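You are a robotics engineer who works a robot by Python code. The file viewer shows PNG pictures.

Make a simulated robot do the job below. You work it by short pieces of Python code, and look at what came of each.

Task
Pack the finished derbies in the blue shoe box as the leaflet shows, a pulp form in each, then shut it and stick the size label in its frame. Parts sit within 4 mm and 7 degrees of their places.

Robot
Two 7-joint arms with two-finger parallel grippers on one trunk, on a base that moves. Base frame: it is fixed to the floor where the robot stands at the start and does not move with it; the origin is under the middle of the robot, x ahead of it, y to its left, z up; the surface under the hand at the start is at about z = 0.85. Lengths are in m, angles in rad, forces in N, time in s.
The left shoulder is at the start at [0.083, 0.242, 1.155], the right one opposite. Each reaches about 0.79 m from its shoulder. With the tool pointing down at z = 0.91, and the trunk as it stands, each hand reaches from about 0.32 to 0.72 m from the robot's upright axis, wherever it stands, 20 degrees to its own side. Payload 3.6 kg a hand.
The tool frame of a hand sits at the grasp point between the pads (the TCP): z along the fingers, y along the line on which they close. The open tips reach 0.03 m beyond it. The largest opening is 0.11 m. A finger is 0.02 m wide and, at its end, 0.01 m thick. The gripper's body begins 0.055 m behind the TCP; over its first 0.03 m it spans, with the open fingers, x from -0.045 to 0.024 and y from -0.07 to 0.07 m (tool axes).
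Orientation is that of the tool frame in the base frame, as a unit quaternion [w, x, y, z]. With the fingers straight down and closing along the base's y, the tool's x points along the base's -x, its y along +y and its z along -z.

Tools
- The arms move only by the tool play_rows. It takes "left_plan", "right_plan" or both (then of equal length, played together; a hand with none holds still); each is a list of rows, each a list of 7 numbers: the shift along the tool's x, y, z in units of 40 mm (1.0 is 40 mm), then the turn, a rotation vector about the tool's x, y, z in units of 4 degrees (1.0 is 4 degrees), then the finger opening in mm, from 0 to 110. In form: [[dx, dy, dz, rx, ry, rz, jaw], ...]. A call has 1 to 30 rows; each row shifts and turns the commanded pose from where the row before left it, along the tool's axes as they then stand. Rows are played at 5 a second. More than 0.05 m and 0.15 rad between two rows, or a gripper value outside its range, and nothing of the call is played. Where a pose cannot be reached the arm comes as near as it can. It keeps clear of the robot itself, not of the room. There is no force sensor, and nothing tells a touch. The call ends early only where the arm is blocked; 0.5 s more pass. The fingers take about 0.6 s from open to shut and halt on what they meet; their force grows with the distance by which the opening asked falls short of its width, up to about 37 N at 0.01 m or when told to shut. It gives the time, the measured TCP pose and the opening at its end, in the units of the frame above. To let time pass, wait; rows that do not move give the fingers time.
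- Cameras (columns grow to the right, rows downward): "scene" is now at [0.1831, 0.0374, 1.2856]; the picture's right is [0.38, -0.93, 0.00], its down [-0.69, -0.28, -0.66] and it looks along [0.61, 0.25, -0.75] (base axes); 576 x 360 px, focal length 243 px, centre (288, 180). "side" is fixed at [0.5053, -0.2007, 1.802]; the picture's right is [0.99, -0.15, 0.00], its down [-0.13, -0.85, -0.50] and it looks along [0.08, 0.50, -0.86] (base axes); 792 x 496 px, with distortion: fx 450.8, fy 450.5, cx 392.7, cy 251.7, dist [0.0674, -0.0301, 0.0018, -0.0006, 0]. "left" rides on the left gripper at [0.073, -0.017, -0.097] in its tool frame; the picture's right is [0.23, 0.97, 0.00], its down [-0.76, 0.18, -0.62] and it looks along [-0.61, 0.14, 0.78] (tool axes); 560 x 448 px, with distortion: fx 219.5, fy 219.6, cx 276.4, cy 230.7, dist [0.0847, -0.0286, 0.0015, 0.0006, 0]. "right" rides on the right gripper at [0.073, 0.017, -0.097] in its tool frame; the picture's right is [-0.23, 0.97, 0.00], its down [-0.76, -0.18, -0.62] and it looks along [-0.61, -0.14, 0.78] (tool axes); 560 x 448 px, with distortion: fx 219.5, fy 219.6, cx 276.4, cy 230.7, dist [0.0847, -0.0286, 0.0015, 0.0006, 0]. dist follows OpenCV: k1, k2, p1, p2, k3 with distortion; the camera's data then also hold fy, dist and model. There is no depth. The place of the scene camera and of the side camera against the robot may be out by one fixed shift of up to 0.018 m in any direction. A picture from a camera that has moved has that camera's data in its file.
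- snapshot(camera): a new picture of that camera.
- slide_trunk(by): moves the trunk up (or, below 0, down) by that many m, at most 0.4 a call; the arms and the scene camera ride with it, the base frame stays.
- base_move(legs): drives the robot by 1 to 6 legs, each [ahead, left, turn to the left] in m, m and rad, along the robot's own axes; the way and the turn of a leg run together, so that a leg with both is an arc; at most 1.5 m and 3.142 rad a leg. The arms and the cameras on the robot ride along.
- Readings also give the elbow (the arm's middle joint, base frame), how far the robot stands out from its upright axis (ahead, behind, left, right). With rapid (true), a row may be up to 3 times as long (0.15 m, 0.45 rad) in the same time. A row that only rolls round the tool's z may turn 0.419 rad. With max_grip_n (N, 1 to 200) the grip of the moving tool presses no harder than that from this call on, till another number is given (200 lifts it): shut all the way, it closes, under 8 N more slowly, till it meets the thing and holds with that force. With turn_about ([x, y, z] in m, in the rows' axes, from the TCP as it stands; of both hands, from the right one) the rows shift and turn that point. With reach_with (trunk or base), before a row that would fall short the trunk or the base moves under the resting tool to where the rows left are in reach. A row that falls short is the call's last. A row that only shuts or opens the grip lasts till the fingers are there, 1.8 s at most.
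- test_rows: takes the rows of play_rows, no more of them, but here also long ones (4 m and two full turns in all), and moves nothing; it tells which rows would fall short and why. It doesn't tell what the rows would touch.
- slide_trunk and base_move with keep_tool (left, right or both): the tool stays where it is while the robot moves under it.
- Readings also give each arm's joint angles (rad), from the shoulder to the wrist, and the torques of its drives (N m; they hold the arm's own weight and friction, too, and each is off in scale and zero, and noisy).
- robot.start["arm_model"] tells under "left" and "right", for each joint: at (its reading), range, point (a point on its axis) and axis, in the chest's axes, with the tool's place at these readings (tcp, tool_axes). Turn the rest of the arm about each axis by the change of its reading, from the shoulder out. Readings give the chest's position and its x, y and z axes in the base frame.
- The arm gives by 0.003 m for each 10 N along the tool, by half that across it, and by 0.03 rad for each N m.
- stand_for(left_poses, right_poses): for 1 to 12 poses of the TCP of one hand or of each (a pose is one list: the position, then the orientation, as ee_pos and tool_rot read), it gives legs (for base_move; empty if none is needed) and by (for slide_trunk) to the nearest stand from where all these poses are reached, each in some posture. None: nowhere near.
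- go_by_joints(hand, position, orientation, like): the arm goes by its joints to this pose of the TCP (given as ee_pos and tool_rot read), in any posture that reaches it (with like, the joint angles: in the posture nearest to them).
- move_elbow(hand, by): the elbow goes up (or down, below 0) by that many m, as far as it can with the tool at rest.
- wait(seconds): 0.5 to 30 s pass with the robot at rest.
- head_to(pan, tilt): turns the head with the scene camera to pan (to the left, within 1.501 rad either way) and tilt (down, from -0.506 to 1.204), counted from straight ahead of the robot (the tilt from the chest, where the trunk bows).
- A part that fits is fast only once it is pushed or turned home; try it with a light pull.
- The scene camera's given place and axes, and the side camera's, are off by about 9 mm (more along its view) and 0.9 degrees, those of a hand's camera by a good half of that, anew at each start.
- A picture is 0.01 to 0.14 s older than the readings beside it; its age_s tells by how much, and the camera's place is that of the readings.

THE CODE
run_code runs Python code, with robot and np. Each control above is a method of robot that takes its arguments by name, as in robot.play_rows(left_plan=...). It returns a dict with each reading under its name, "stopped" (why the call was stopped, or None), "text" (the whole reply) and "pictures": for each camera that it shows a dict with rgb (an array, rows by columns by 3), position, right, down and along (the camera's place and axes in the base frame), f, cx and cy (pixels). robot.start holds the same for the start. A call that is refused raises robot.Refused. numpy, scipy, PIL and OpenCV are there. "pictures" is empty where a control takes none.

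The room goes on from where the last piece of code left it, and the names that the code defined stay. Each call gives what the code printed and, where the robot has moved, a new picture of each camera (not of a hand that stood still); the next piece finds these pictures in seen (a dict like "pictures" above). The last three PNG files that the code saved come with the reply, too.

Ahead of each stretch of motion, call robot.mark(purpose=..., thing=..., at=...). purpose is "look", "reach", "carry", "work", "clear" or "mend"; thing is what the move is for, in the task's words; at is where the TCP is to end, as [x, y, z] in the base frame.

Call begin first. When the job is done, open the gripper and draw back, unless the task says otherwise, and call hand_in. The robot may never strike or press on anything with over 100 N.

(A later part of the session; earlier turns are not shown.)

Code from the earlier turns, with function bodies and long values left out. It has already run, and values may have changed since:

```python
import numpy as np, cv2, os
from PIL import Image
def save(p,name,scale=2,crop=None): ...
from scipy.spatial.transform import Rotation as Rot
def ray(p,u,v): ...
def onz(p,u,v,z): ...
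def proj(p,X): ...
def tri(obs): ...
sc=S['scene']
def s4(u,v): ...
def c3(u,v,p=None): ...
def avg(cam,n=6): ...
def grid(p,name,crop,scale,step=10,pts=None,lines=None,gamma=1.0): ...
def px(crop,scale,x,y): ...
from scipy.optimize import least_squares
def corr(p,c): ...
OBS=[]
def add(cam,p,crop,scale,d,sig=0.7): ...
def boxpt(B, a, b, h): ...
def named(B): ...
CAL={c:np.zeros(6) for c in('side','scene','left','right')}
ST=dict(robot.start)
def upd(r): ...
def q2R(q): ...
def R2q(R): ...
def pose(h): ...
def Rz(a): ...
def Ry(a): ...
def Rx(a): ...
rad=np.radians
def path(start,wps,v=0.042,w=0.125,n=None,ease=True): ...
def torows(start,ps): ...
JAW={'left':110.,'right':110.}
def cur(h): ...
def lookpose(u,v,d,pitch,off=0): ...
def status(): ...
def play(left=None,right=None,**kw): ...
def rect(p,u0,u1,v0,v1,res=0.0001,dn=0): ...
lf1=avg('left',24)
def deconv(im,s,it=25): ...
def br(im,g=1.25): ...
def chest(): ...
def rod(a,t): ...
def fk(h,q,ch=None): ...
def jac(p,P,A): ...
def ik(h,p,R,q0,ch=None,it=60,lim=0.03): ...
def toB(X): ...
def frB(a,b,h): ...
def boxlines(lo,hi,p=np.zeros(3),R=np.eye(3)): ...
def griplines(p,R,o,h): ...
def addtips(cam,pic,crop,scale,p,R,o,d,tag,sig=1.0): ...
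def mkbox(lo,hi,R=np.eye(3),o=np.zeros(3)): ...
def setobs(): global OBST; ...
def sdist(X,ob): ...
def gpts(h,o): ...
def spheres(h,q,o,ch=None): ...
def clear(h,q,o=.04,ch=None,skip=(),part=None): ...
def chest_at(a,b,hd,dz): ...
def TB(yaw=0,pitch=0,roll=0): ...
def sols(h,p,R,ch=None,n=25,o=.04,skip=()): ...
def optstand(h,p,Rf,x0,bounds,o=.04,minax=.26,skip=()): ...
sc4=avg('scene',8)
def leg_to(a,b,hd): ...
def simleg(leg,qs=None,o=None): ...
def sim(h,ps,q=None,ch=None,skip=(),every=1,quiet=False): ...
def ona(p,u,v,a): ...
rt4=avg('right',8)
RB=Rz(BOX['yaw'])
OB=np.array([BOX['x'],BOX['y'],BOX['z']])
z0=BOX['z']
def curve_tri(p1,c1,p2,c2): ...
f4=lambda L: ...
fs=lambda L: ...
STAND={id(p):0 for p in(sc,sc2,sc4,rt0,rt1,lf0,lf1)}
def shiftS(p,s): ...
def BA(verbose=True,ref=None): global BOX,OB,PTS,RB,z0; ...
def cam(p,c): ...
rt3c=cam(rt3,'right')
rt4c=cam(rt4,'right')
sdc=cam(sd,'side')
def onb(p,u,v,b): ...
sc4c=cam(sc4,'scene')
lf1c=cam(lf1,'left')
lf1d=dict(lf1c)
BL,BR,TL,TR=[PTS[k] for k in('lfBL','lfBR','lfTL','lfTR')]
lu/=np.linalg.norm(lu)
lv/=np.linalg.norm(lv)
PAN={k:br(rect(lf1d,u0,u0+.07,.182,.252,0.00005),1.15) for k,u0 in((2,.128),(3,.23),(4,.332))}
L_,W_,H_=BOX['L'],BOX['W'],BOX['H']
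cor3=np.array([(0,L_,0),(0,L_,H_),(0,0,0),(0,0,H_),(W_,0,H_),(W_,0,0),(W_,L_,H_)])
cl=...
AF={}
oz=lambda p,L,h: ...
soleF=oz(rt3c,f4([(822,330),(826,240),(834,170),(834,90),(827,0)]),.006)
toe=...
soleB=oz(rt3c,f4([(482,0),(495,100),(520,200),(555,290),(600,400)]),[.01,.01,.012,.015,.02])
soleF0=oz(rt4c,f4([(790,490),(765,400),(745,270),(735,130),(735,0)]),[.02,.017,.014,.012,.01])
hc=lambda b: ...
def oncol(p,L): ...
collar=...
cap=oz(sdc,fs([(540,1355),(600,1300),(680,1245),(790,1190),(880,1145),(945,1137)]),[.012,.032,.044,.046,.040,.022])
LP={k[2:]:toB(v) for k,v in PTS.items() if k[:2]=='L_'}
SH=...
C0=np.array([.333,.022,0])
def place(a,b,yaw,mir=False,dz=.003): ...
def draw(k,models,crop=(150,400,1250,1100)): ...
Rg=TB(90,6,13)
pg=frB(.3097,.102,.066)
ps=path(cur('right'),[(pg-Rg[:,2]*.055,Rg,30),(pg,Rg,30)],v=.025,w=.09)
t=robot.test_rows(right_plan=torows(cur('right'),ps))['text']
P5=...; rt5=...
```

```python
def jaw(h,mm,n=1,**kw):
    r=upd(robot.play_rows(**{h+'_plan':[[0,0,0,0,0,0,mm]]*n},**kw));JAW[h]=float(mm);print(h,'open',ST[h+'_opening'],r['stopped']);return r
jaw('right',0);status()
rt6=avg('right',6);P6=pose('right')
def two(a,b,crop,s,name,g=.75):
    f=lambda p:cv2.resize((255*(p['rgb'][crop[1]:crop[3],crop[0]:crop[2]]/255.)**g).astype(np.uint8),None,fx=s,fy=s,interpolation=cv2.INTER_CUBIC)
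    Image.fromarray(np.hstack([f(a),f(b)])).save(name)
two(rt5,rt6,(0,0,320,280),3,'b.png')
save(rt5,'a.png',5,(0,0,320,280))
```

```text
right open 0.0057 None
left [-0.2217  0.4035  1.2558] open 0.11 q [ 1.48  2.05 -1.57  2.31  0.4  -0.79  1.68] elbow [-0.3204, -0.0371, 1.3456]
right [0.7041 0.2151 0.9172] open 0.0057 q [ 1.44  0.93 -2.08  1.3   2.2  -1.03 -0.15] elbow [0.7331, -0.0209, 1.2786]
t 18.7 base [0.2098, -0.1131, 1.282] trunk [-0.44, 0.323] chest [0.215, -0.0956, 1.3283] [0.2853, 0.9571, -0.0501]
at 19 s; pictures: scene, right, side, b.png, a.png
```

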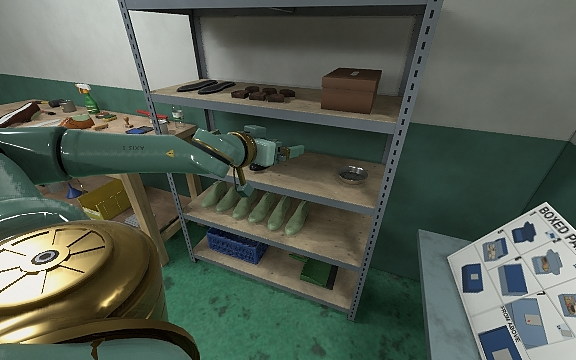

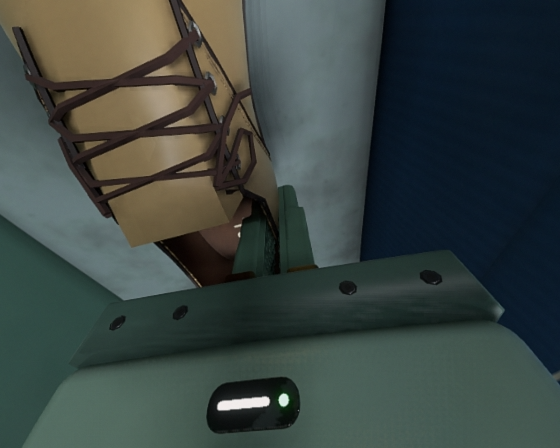

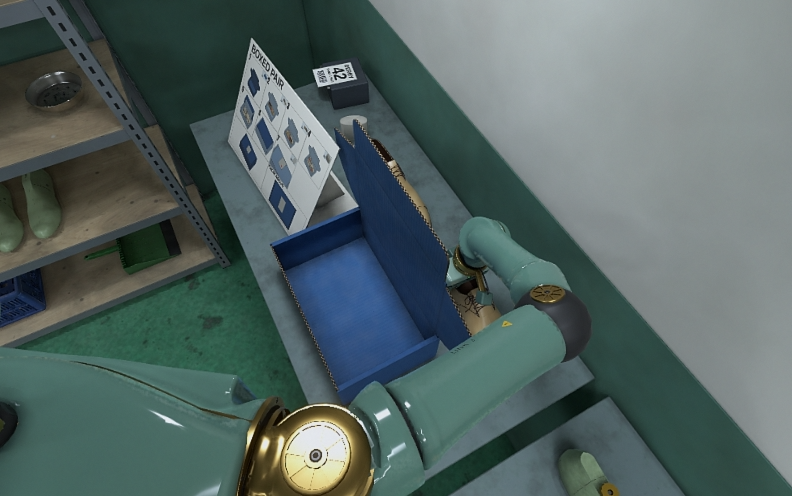

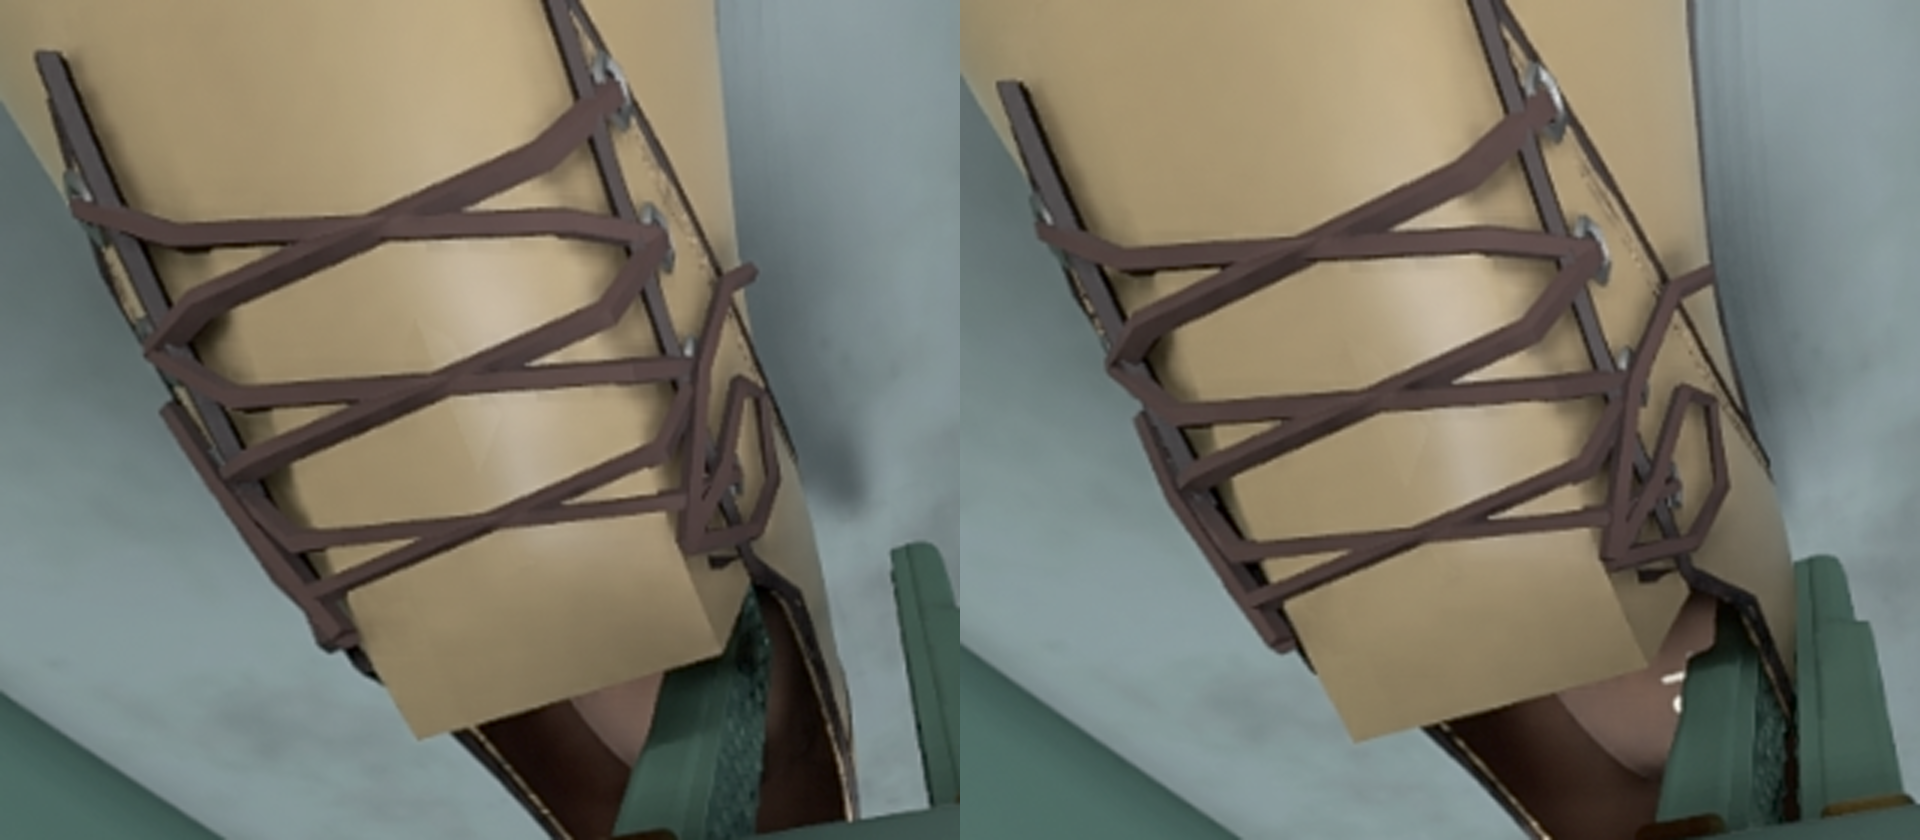

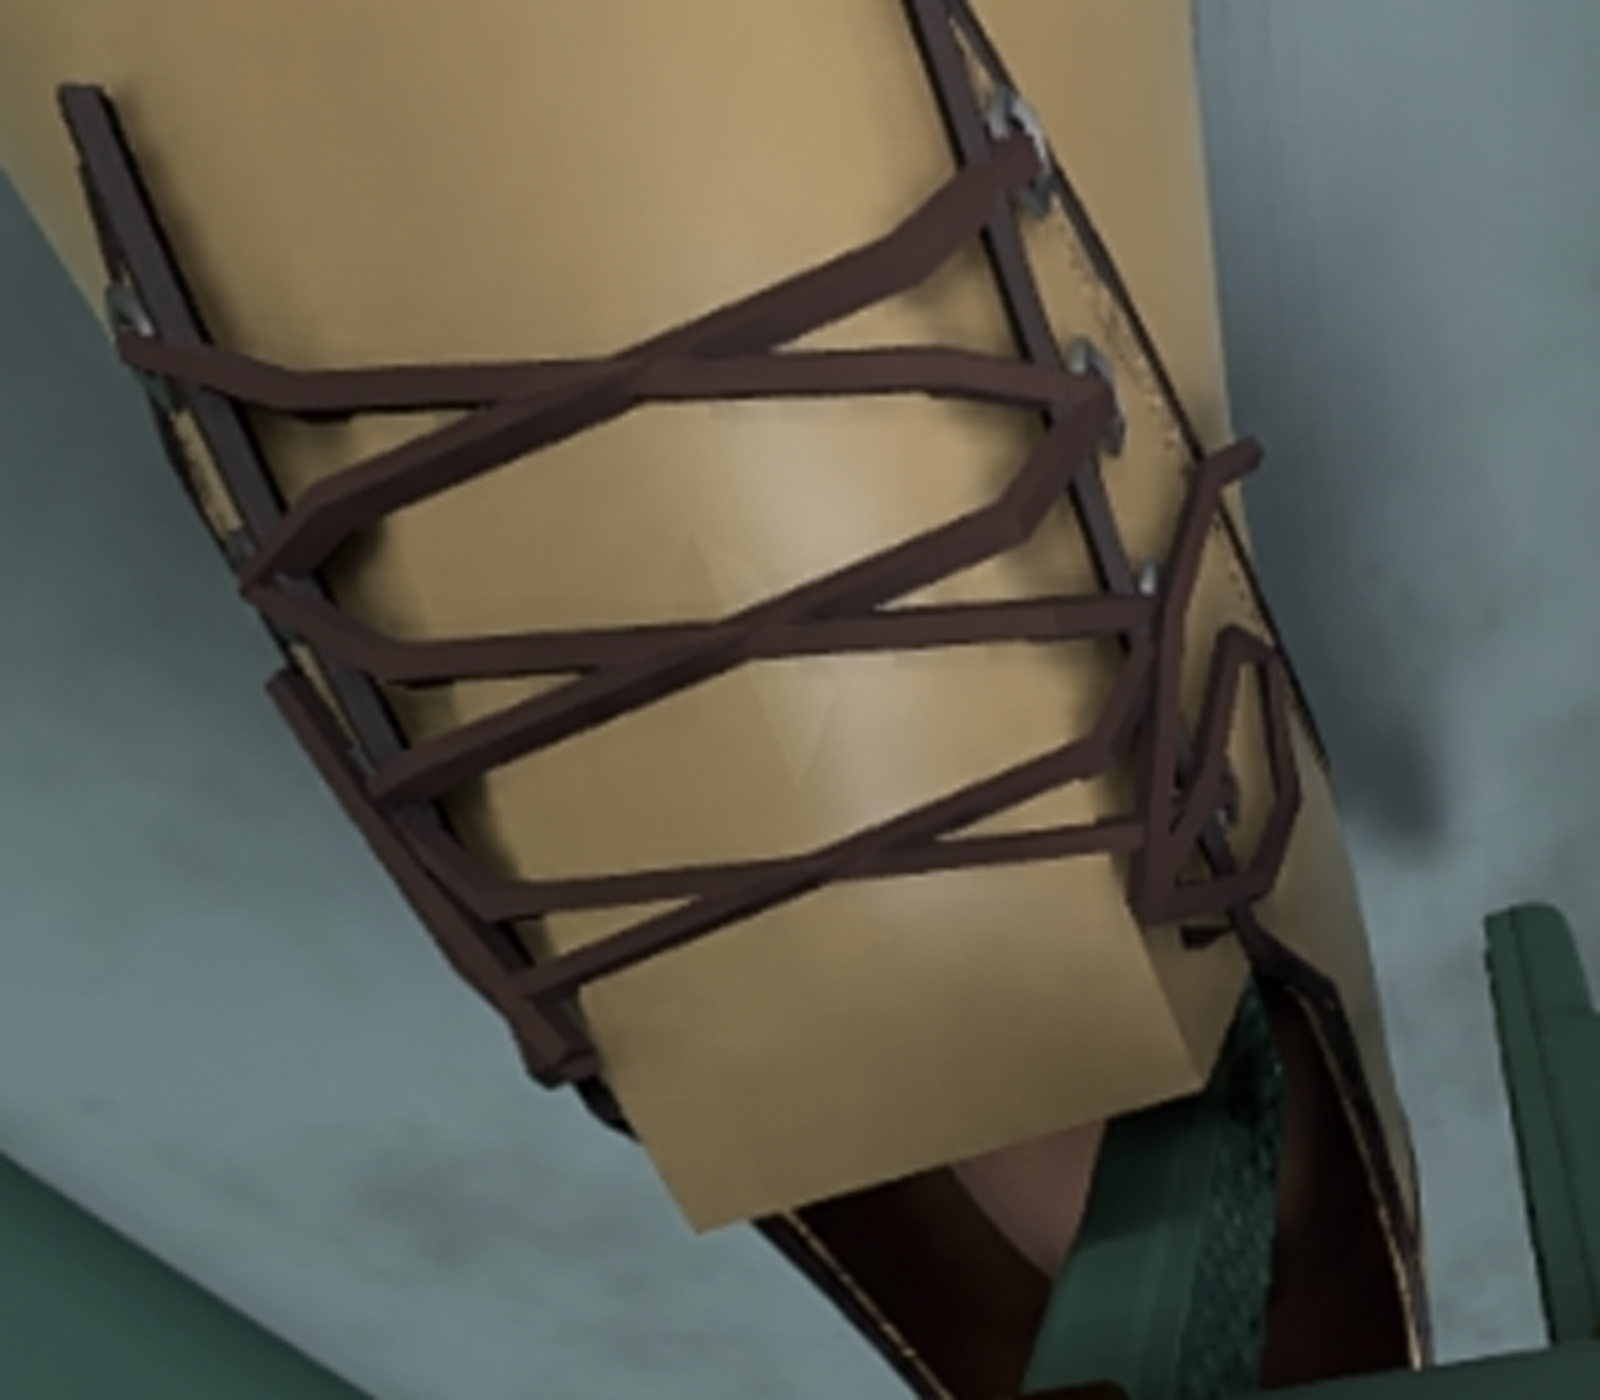

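```python
STAND[id(rt5)]=1
add('right',rt5,(0,0),5,dict(L_stB=(83,88),L_tgF=(1203,1087),L_tgB=(700,1236),L_x1=(645,373),L_x2=(750,637),L_x3=(838,865),L_leF=(1260,450),L_kF=(1330,990),L_eF1=(1035,150),L_eF2=(1105,398),L_eB1=(122,342),L_eB2=(243,588),L_lo=(1235,632)),1.0)
add('right',rt4,(120,0),5,dict(L_eF1=(597,60),L_eF2=(620,190),L_eB1=(207,152),L_eB2=(247,270),L_lo=(688,327)),0.7)
OBS[:]=[o for o in OBS if not(o[2]=='L_L' and o[0]=='side')]
BA()
LP={k[2:]:toB(v) for k,v in PTS.items() if k[:2]=='L_'}
for k in LP: print(k,LP[k])
OB1,RB1=OB.copy(),RB.copy()
Rc=TB(90,6,9)
ps=path(cur('right'),[(frB(.312,.102,.16),TB(90,6,11),0),(frB(.315,.10,.44),Rc,0),(frB(.25,.125,.545),Rc,0),(frB(.15,.17,.545),Rc,0),(frB(.085,.22,.50),Rc,0)],v=.036)
qg=sim('right',ps,every=2)
print(robot.test_rows(right_plan=torows(cur('right'),ps))['text'])
```

```text
{'x': 0.4437, 'y': 0.017, 'z': 0.8491, 'yaw': 0.3329, 'L': 0.3555, 'W': 0.2154, 'H': 0.114, 'ts': 0.0109, 'tb': 0.0031} {0: array([-0.0002,  0.0009,  0.0015])}
side [ 0.0035 -0.0135  0.0023 -0.0026  0.0028  0.002 ]
scene [ 0.0047  0.0018  0.0119  0.0029  0.0121 -0.0054]
left [0.     0.0008 0.0045 0.0075 0.0025 0.0057]
right [-0.0026 -0.0001 -0.0046 -0.0027  0.0089  0.004 ]
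rms 0.563456079570337
   right tipr411 [-0.7675 -1.8965]
   right tipr41-1 [ 0.4453 -1.8281]
L [0.3363 0.1326 0.0158]
eB1 [0.3583 0.016  0.0801]
eB2 [0.3576 0.0254 0.087 ]
eF1 [0.3145 0.0181 0.0795]
eF2 [0.3151 0.0283 0.0806]
heel [0.3416 0.1657 0.0861]
kF [0.312  0.0749 0.075 ]
leB [0.3727 0.0333 0.0623]
leF [0.3046 0.0371 0.058 ]
lo [0.3113 0.0427 0.0774]
stB [0.3551 0.0071 0.075 ]
stF [0.3165 0.0082 0.0756]
tgB [0.3525 0.057  0.1051]
tgF [0.3223 0.0574 0.1059]
x1 [0.3367 0.0219 0.0831]
x2 [0.3357 0.0316 0.0933]
x3 [0.3354 0.0407 0.101 ]
0 [0.311 0.102 0.086] [ 1.49  0.96 -2.09  1.35  2.2  -1.07 -0.12] e0.000 clr 0.051 lid 50 elb [ 0.26 -0.14  0.44]
2 [0.312 0.102 0.157] [ 1.67  1.05 -2.1   1.49  2.22 -1.23  0.01] e0.000 clr 0.051 lid 50 elb [ 0.27 -0.16  0.47]
4 [0.313 0.102 0.228] [ 1.85  1.11 -2.09  1.58  2.29 -1.41  0.13] e0.000 clr 0.052 lid 50 elb [ 0.27 -0.18  0.5 ]
6 [0.314 0.101 0.299] [ 2.01  1.13 -2.08  1.61  2.41 -1.61  0.24] e0.000 clr 0.052 lid 50 elb [ 0.26 -0.19  0.53]
8 [0.315 0.1   0.37 ] [ 2.17  1.11 -2.07  1.58  2.56 -1.81  0.34] e0.000 clr 0.061 lid 50 elb [ 0.26 -0.19  0.55]
10 [0.315 0.1   0.441] [ 2.31  1.05 -2.08  1.49  2.73 -2.01  0.43] e0.000 clr 0.083 lid 23 elb [ 0.25 -0.19  0.58]
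12 [0.293 0.109 0.507] [ 2.27  1.01 -1.84  1.48  2.83 -2.23  0.68] e0.015 clr 0.088 lid 23 elb [ 0.25 -0.18  0.59]
13 [0.271 0.117 0.534] [ 2.42  0.98 -1.99  1.5   2.83 -2.12  0.65] e0.033 clr 0.098 lid 23 elb [ 0.24 -0.18  0.61]
14 [0.241 0.129 0.545] [ 2.45  0.94 -1.99  1.56  2.83 -2.06  0.7 ] e0.038 clr 0.093 lid 23 elb [ 0.23 -0.18  0.62]
15 [0.208 0.143 0.545] [ 2.44  0.9  -1.94  1.63  2.83 -2.01  0.78] e0.036 clr 0.089 lid 11 elb [ 0.23 -0.16  0.63]
16 [0.176 0.157 0.545] [ 2.4   0.86 -1.87  1.66  2.83 -1.99  0.86] e0.034 clr 0.093 lid 11 elb [ 0.23 -0.15  0.63]
17 [0.144 0.173 0.545] [ 2.34  0.8  -1.78  1.68  2.83 -1.98  0.96] e0.030 clr 0.108 lid 11 elb [ 0.23 -0.13  0.63]
18 [0.117 0.192 0.532] [ 2.16  0.72 -1.56  1.69  2.83 -2.1   1.15] e0.014 clr 0.124 lid 11 elb [ 0.23 -0.09  0.61]
20 [0.085 0.22  0.5  ] [ 2.08  0.62 -1.52  1.68  2.77 -2.05  1.2 ] e0.000 clr 0.133 lid 67 elb [ 0.22 -0.05  0.6 ]
worst (np.float64(0.050867903408214885), 'lid', 50)
right hand would fall short: row 13, 14, 15 (row 13: joint 5 at its end (1 is at the shoulder); short by 0.027 m and 0.0 rad; another posture of the arm reaches the last pose; with reach_with the robot looks for a place from which the rows are in reach)
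at 19 s; pictures: scene, side
```

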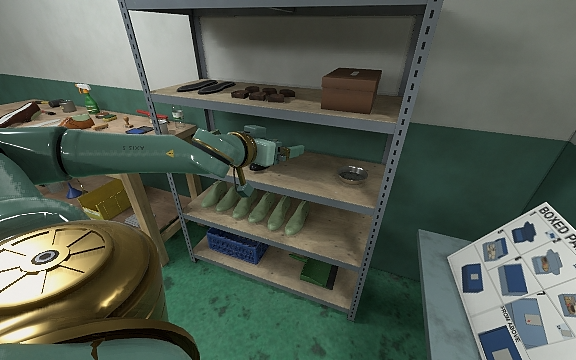

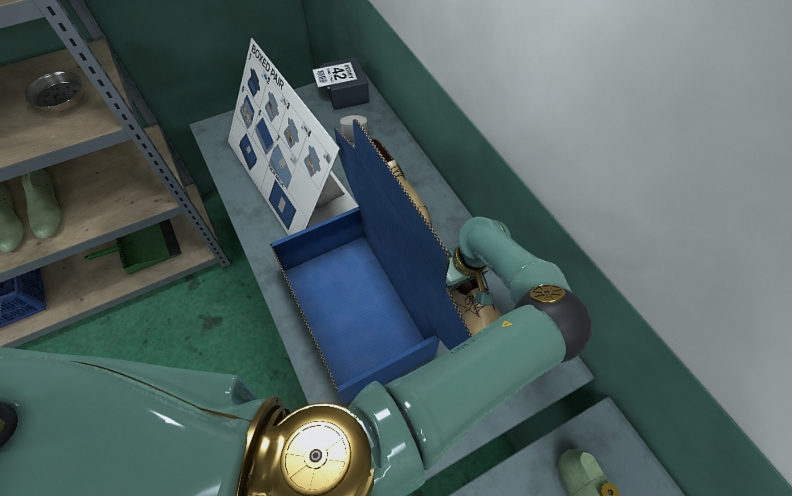

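```python
Rc=TB(90,8,-3)
full=path(cur('right'),[(frB(.312,.102,.16),TB(90,6,11),0),(frB(.315,.10,.44),TB(90,7,1),0),(frB(.25,.125,.535),Rc,0),(frB(.15,.17,.535),Rc,0),(frB(.085,.22,.49),TB(90,6,3),0)],v=.036)
qg=sim('right',full,every=3)
t=robot.test_rows(right_plan=torows(cur('right'),full))['text'];print(t)
if 'every row' in t:
    robot.mark(purpose='carry',thing='left derby',at=frB(.13,.255,.069).tolist())
    ps=path(cur('right'),[(frB(.312,.102,.16),TB(90,6,11),0),(frB(.315,.10,.40),TB(90,7,2),0)],v=.036)
    r=play(right=ps);status()
    rt7=avg('right',6);P7=pose('right');two(rt6,rt7,(0,0,320,280),3,'b.png')
```

```text
0 [0.311 0.102 0.086] [ 1.49  0.96 -2.09  1.35  2.2  -1.07 -0.12] e0.000 clr 0.051 lid 50 elb [ 0.26 -0.14  0.44]
3 [0.312 0.102 0.191] [ 1.76  1.08 -2.1   1.56  2.23 -1.3   0.08] e0.000 clr 0.050 lid 50 elb [ 0.27 -0.17  0.49]
6 [0.314 0.101 0.296] [ 2.02  1.14 -2.09  1.66  2.32 -1.57  0.28] e0.000 clr 0.047 lid 50 elb [ 0.26 -0.2   0.53]
9 [0.315 0.1   0.402] [ 2.26  1.11 -2.07  1.65  2.49 -1.85  0.43] e0.000 clr 0.071 lid 50 elb [ 0.25 -0.2   0.56]
12 [0.292 0.109 0.501] [ 2.47  1.   -2.07  1.59  2.69 -2.05  0.6 ] e0.000 clr 0.091 lid 23 elb [ 0.24 -0.19  0.61]
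15 [0.206 0.143 0.535] [ 2.56  0.84 -2.05  1.7   2.77 -1.99  0.8 ] e0.000 clr 0.095 lid 23 elb [ 0.21 -0.16  0.65]
18 [0.116 0.192 0.522] [ 2.51  0.64 -2.    1.74  2.8  -1.82  0.92] e0.000 clr 0.120 lid 11 elb [ 0.19 -0.11  0.68]
20 [0.085 0.22  0.49 ] [ 2.41  0.55 -1.97  1.74  2.76 -1.71  0.93] e0.000 clr 0.130 lid 11 elb [ 0.19 -0.07  0.67]
worst (np.float64(0.04573848513165717), 'lid', 50)
every row is in reach
right err mm [ 7.9  1.4 -1.7] deg [-0.21  1.72  0.08] open 0.0
left [-0.2213  0.4039  1.2558] open 0.11 q [ 1.47  2.06 -1.55  2.31  0.43 -0.79  1.67] elbow [-0.3196, -0.0412, 1.3398]
right [0.7167 0.2158 1.2474] open 0.0 q [ 2.28  1.12 -2.09  1.62  2.51 -1.84  0.39] elbow [0.7533, -0.0936, 1.4063]
t 21.2 base [0.2097, -0.1131, 1.282] trunk [-0.44, 0.323] chest [0.2154, -0.0939, 1.3236] [0.2852, 0.957, -0.0528]
at 21 s; pictures: scene, right, side, b.png
```

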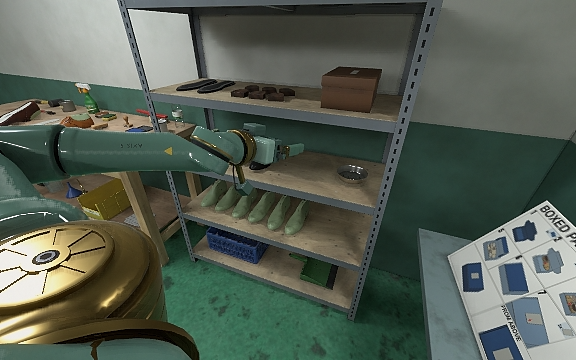

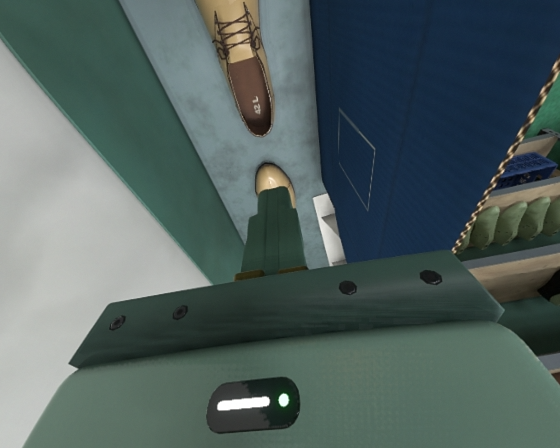

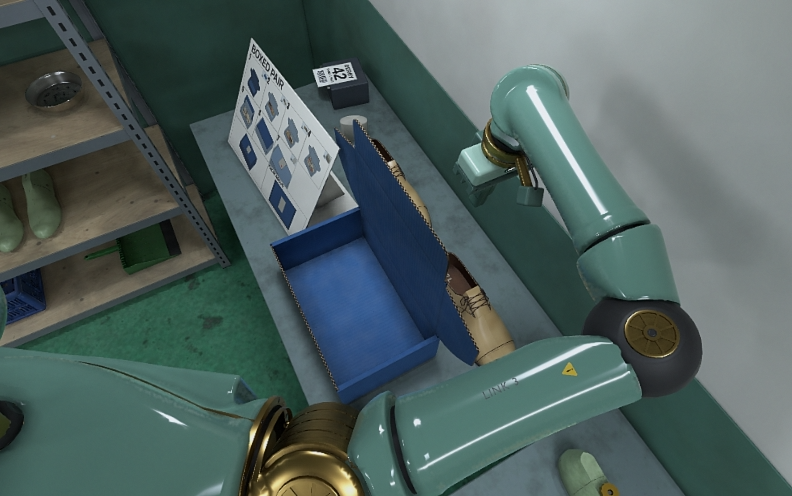

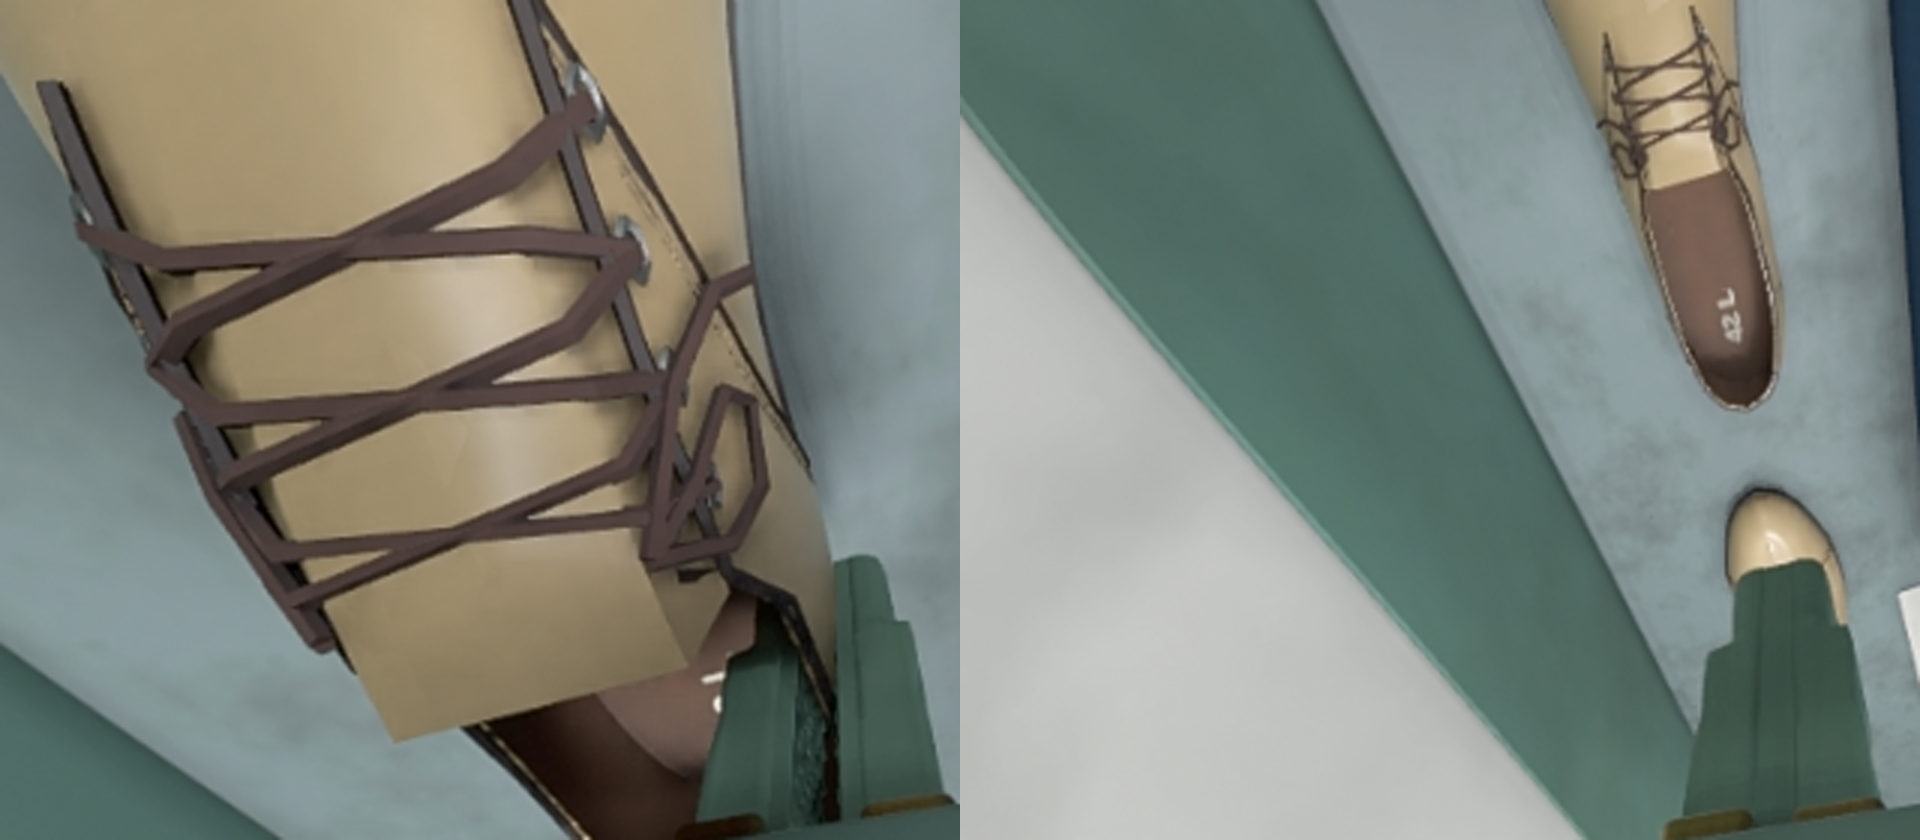

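```python
CMD={}
def pnp(pc,d,crop,scale,model,x0=np.zeros(6),planar=False,c0=np.array([.336,.04,0.])):
    ks=[k for k in d if k in model];M=np.array([model[k] for k in ks]);uv=np.array([px(crop,scale,*d[k]) for k in ks])
    def T(x,M):
        if planar: x=np.array([x[0],x[1],x0[2],0,0,x[5]])
        return (M-c0)@Rot.from_rotvec(x[3:]).as_matrix().T+c0+x[:3]
    res=least_squares(lambda x:np.r_[(proj(pc,OB+T(x,M)@RB.T)-uv).ravel(),(x-x0)*1e-3],x0,loss='soft_l1',x_scale=.001)
    print('shift mm',(res.x[:3]*1000).round(1),'rot deg',np.degrees(res.x[3:]).round(2),'rms',np.sqrt((res.fun[:-6]**2).mean()).round(2))
    return res.x,(lambda M:T(res.x,np.array(M,float)))
d6=dict(stB=(50,82),tgF=(688,664),tgB=(395,743),x1=(357,243),x2=(425,397),x3=(472,532),leF=(753,272),kF=(792,597),eF1=(590,97),eF2=(636,255),eB1=(78,228),eB2=(149,368),lo=(722,387))
x6,T6=pnp(corr(rt6,CAL['right']),d6,(0,0),3,LP)
Rs=Rot.from_rotvec(x6[3:]).as_matrix();c0=np.array([.336,.04,0.])
inv=lambda X:(toB(X)-c0-x6[:3])@Rs+c0
p,R=P6
for y in(-.0028,.0028): print('pad',y,[inv(p+R@np.array([0,y,z])).round(4) for z in(0,.015,.03)])
print('tool before/after',toB(P5[0]),toB(P6[0]),np.degrees(Rot.from_matrix(RB.T@P6[1]@P5[1].T@RB).as_rotvec()))
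grid(rt7,'a.png',(180,0,330,200),8,0,gamma=.7)
grid(rt6,'b.png',(200,150,330,290),10,0,gamma=.5)
print(ST['right_joint torques'])
```

```text
shift mm [-1.2  1.2  1.5] rot deg [-0.39  3.26  1.18] rms 0.93
pad -0.0028 [array([0.3123, 0.101 , 0.0652]), array([0.3102, 0.1027, 0.0504]), array([0.3081, 0.1043, 0.0356])]
pad 0.0028 [array([0.3067, 0.101 , 0.0659]), array([0.3047, 0.1027, 0.0512]), array([0.3026, 0.1043, 0.0364])]
tool before/after [0.3079 0.1033 0.066 ] [0.3108 0.1022 0.0681] [-0.02   -1.3964 -0.3507]
[10.47, -5.85, 8.61, -3.25, -0.01, -0.11, 0.01]
at 21 s; pictures: a.png, b.png
```

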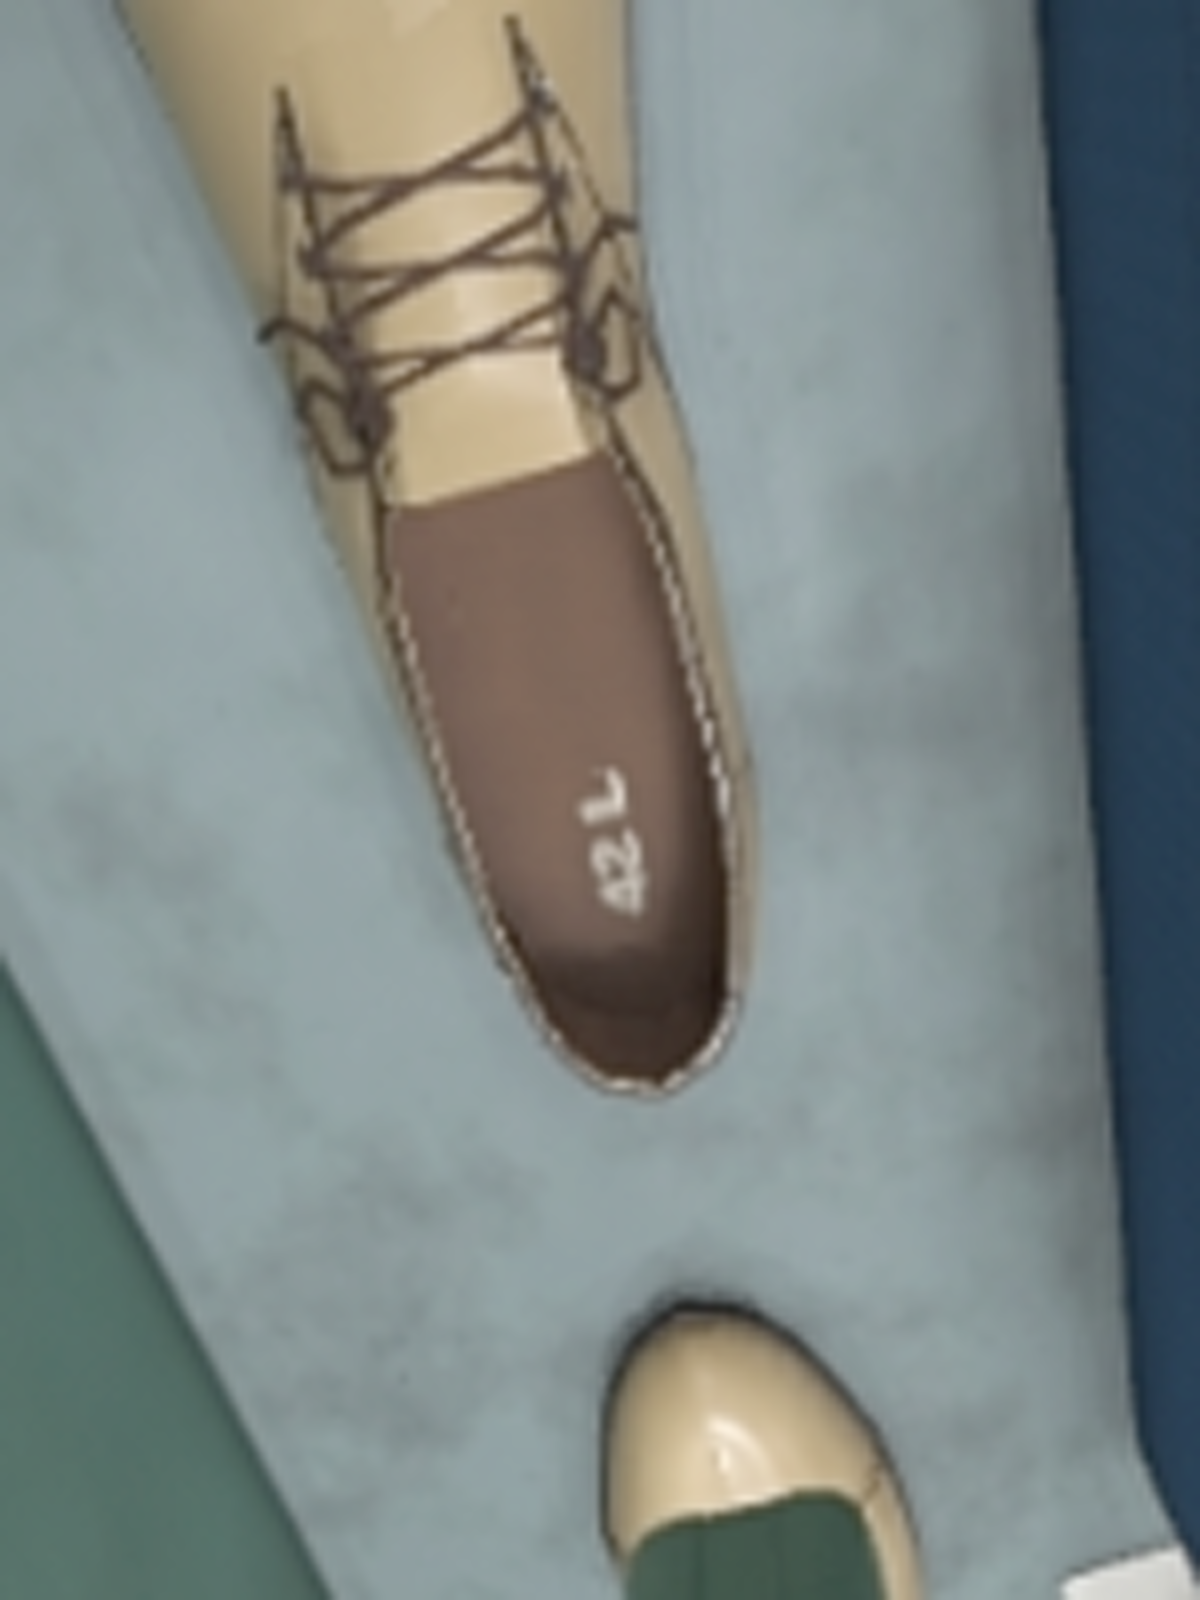

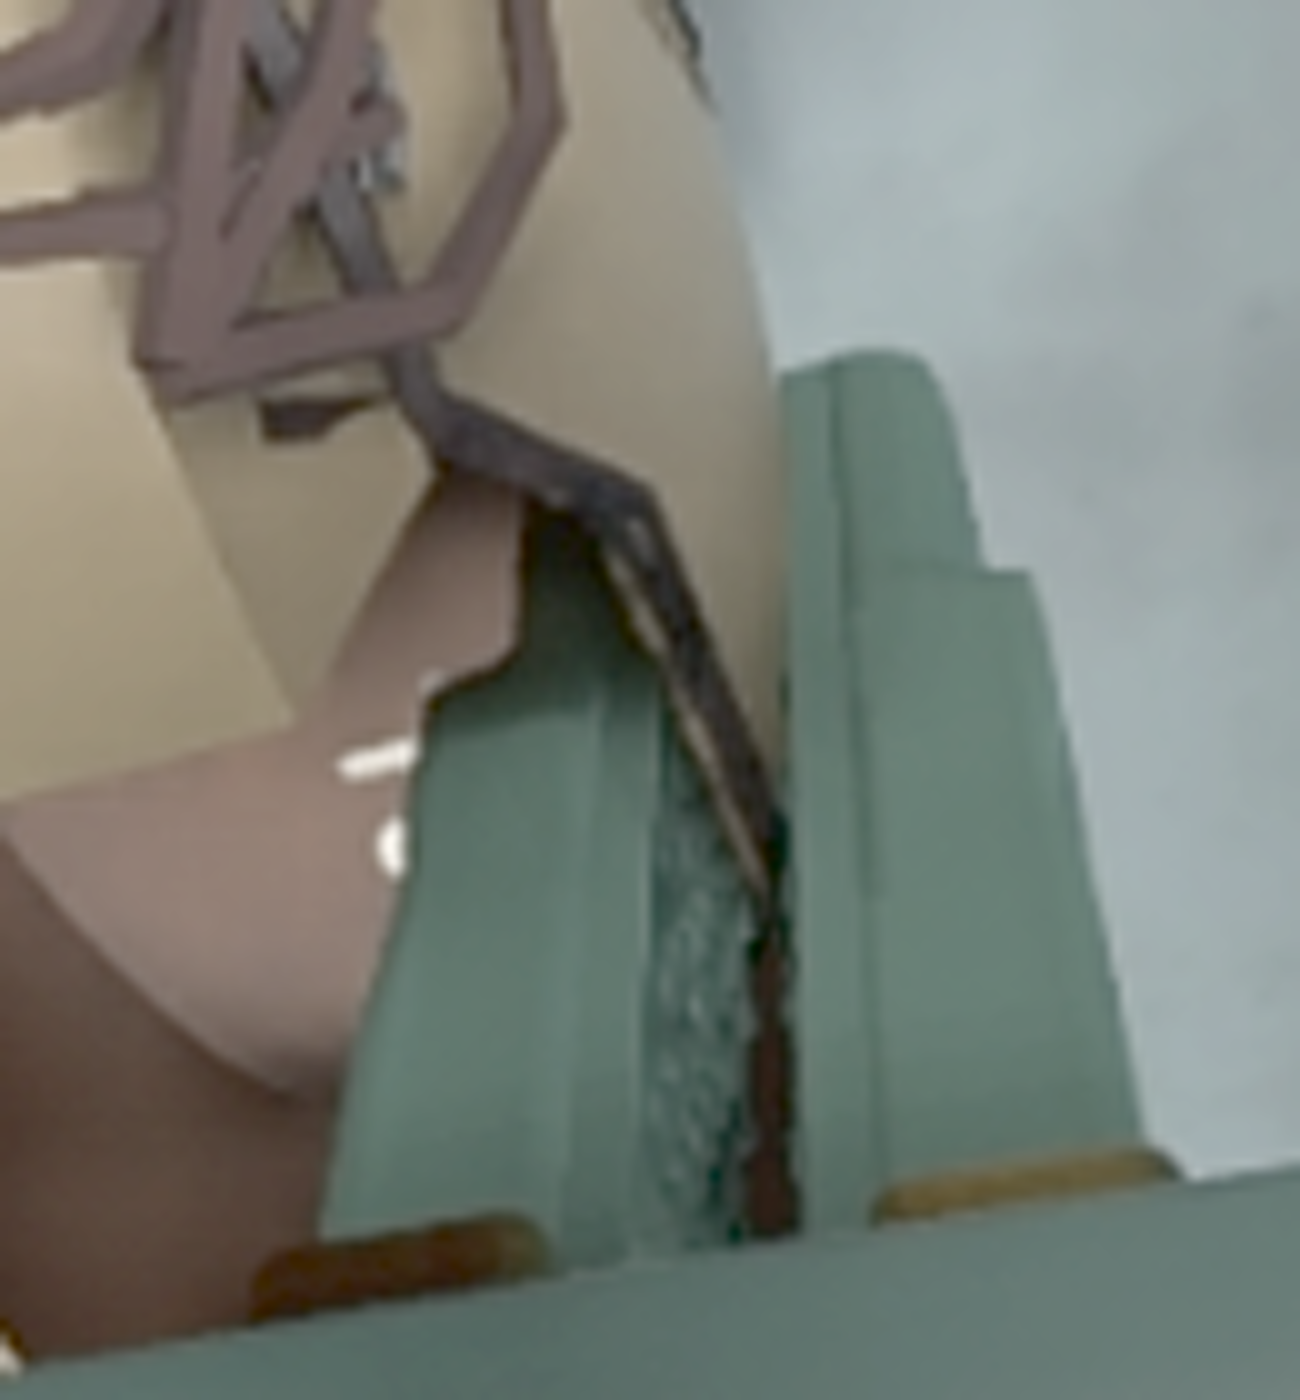

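```python
TGT={}
def sync(*hs):
    for h in hs or('left','right'): TGT[h]=pose(h)
sync()
def cur(h): return (*TGT[h],JAW[h])
_play=play
def play(left=None,right=None,**kw):
    r=_play(left,right,**kw)
    for h,ps in(('left',left),('right',right)):
        if ps is not None:
            if r['stopped']: sync(h)
            else: TGT[h]=ps[-1][:2]
    return r
LP['L']=np.array([.3350,.1262,.028])
d7=dict(stB=(281,90),stF=(511,17),x1=(420,178),x2=(443,263),x3=(467,355),tgB=(403,508),tgF=(590,455),leF=(636,225),leB=(262,338),heel=(645,1098))
x7,T7=pnp(corr(rt7,CAL['right']),d7,(180,0),8,LP,planar=True)
# shoe axis in the model: through the tongue's middle, 2.1 deg from the box's long side
AX0=2.1
g=T7([[.3385,.062,.060]])[0];yawS=90-AX0+np.degrees(x7[5]);print(g,yawS)
Rg=TB(yawS,8,0);pg=frB(*g)
ps=path(cur('right'),[(pg+[0,0,.20]+RB@[0,-.012,0],Rg,90),(pg-Rg[:,2]*.095,Rg,100)],v=.036)
qg=sim('right',ps+path(ps[-1],[(pg,Rg,100)],v=.025),every=2)
t=robot.test_rows(right_plan=torows(cur('right'),ps))['text'];print(t)
if 'every row' in t:
    robot.mark(purpose='mend',thing='left derby',at=pg.tolist())
    r=play(right=ps);status()
    rt8=avg('right',6);P8=pose('right');save(rt8,'b.png',5,(120,0,440,290))
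```

```text
shift mm [-3.8  4.3  0. ] rot deg [0.   0.   0.99] rms 0.65
[0.3343 0.0663 0.06  ] 88.88695779310332
0 [0.325 0.092 0.384] [ 2.26  1.15 -2.1   1.64  2.47 -1.81  0.38] e0.000 clr 0.068 lid 50 elb [ 0.25 -0.21  0.55]
2 [0.331 0.067 0.326] [ 2.18  1.26 -2.12  1.74  2.29 -1.68  0.32] e0.000 clr 0.058 lid 50 elb [ 0.25 -0.24  0.52]
4 [0.334 0.054 0.265] [ 2.06  1.31 -2.15  1.79  2.1  -1.49  0.26] e0.000 clr 0.058 lid 13 elb [ 0.25 -0.25  0.5 ]
6 [0.334 0.053 0.202] [ 1.91  1.28 -2.19  1.76  1.97 -1.27  0.19] e0.000 clr 0.053 lid 13 elb [ 0.26 -0.23  0.49]
8 [0.334 0.053 0.154] [ 1.79  1.23 -2.21  1.7   1.89 -1.11  0.14] e0.000 clr 0.051 lid 13 elb [ 0.26 -0.22  0.48]
10 [0.334 0.058 0.119] [ 1.7   1.17 -2.22  1.64  1.85 -0.99  0.1 ] e0.000 clr 0.051 lid 13 elb [ 0.27 -0.2   0.47]
12 [0.334 0.065 0.072] [ 1.57  1.08 -2.22  1.52  1.83 -0.85  0.05] e0.000 clr 0.041 table 23 elb [ 0.27 -0.17  0.45]
13 [0.334 0.066 0.06 ] [ 1.53  1.05 -2.22  1.49  1.83 -0.82  0.03] e0.000 clr 0.030 table 23 elb [ 0.27 -0.17  0.44]
worst (np.float64(0.02957802170926938), 'table', 23)
every row is in reach
right err mm [ 0.8  0.6 -0.2] deg [-0.12  0.01  0.23] open 0.1001
left [-0.2212  0.4039  1.2559] open 0.11 q [ 1.48  2.05 -1.56  2.31  0.41 -0.79  1.67] elbow [-0.3223, -0.0363, 1.3434]
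right [0.7429 0.1769 1.003 ] open 0.1001 q [ 1.74  1.23 -2.16  1.7   1.88 -1.12  0.14] elbow [0.7661, -0.1059, 1.323]
t 23.8 base [0.2097, -0.1131, 1.282] trunk [-0.44, 0.323] chest [0.2161, -0.0937, 1.3263] [0.2851, 0.9571, -0.0516]
at 24 s; pictures: scene, right, side, b.png
```

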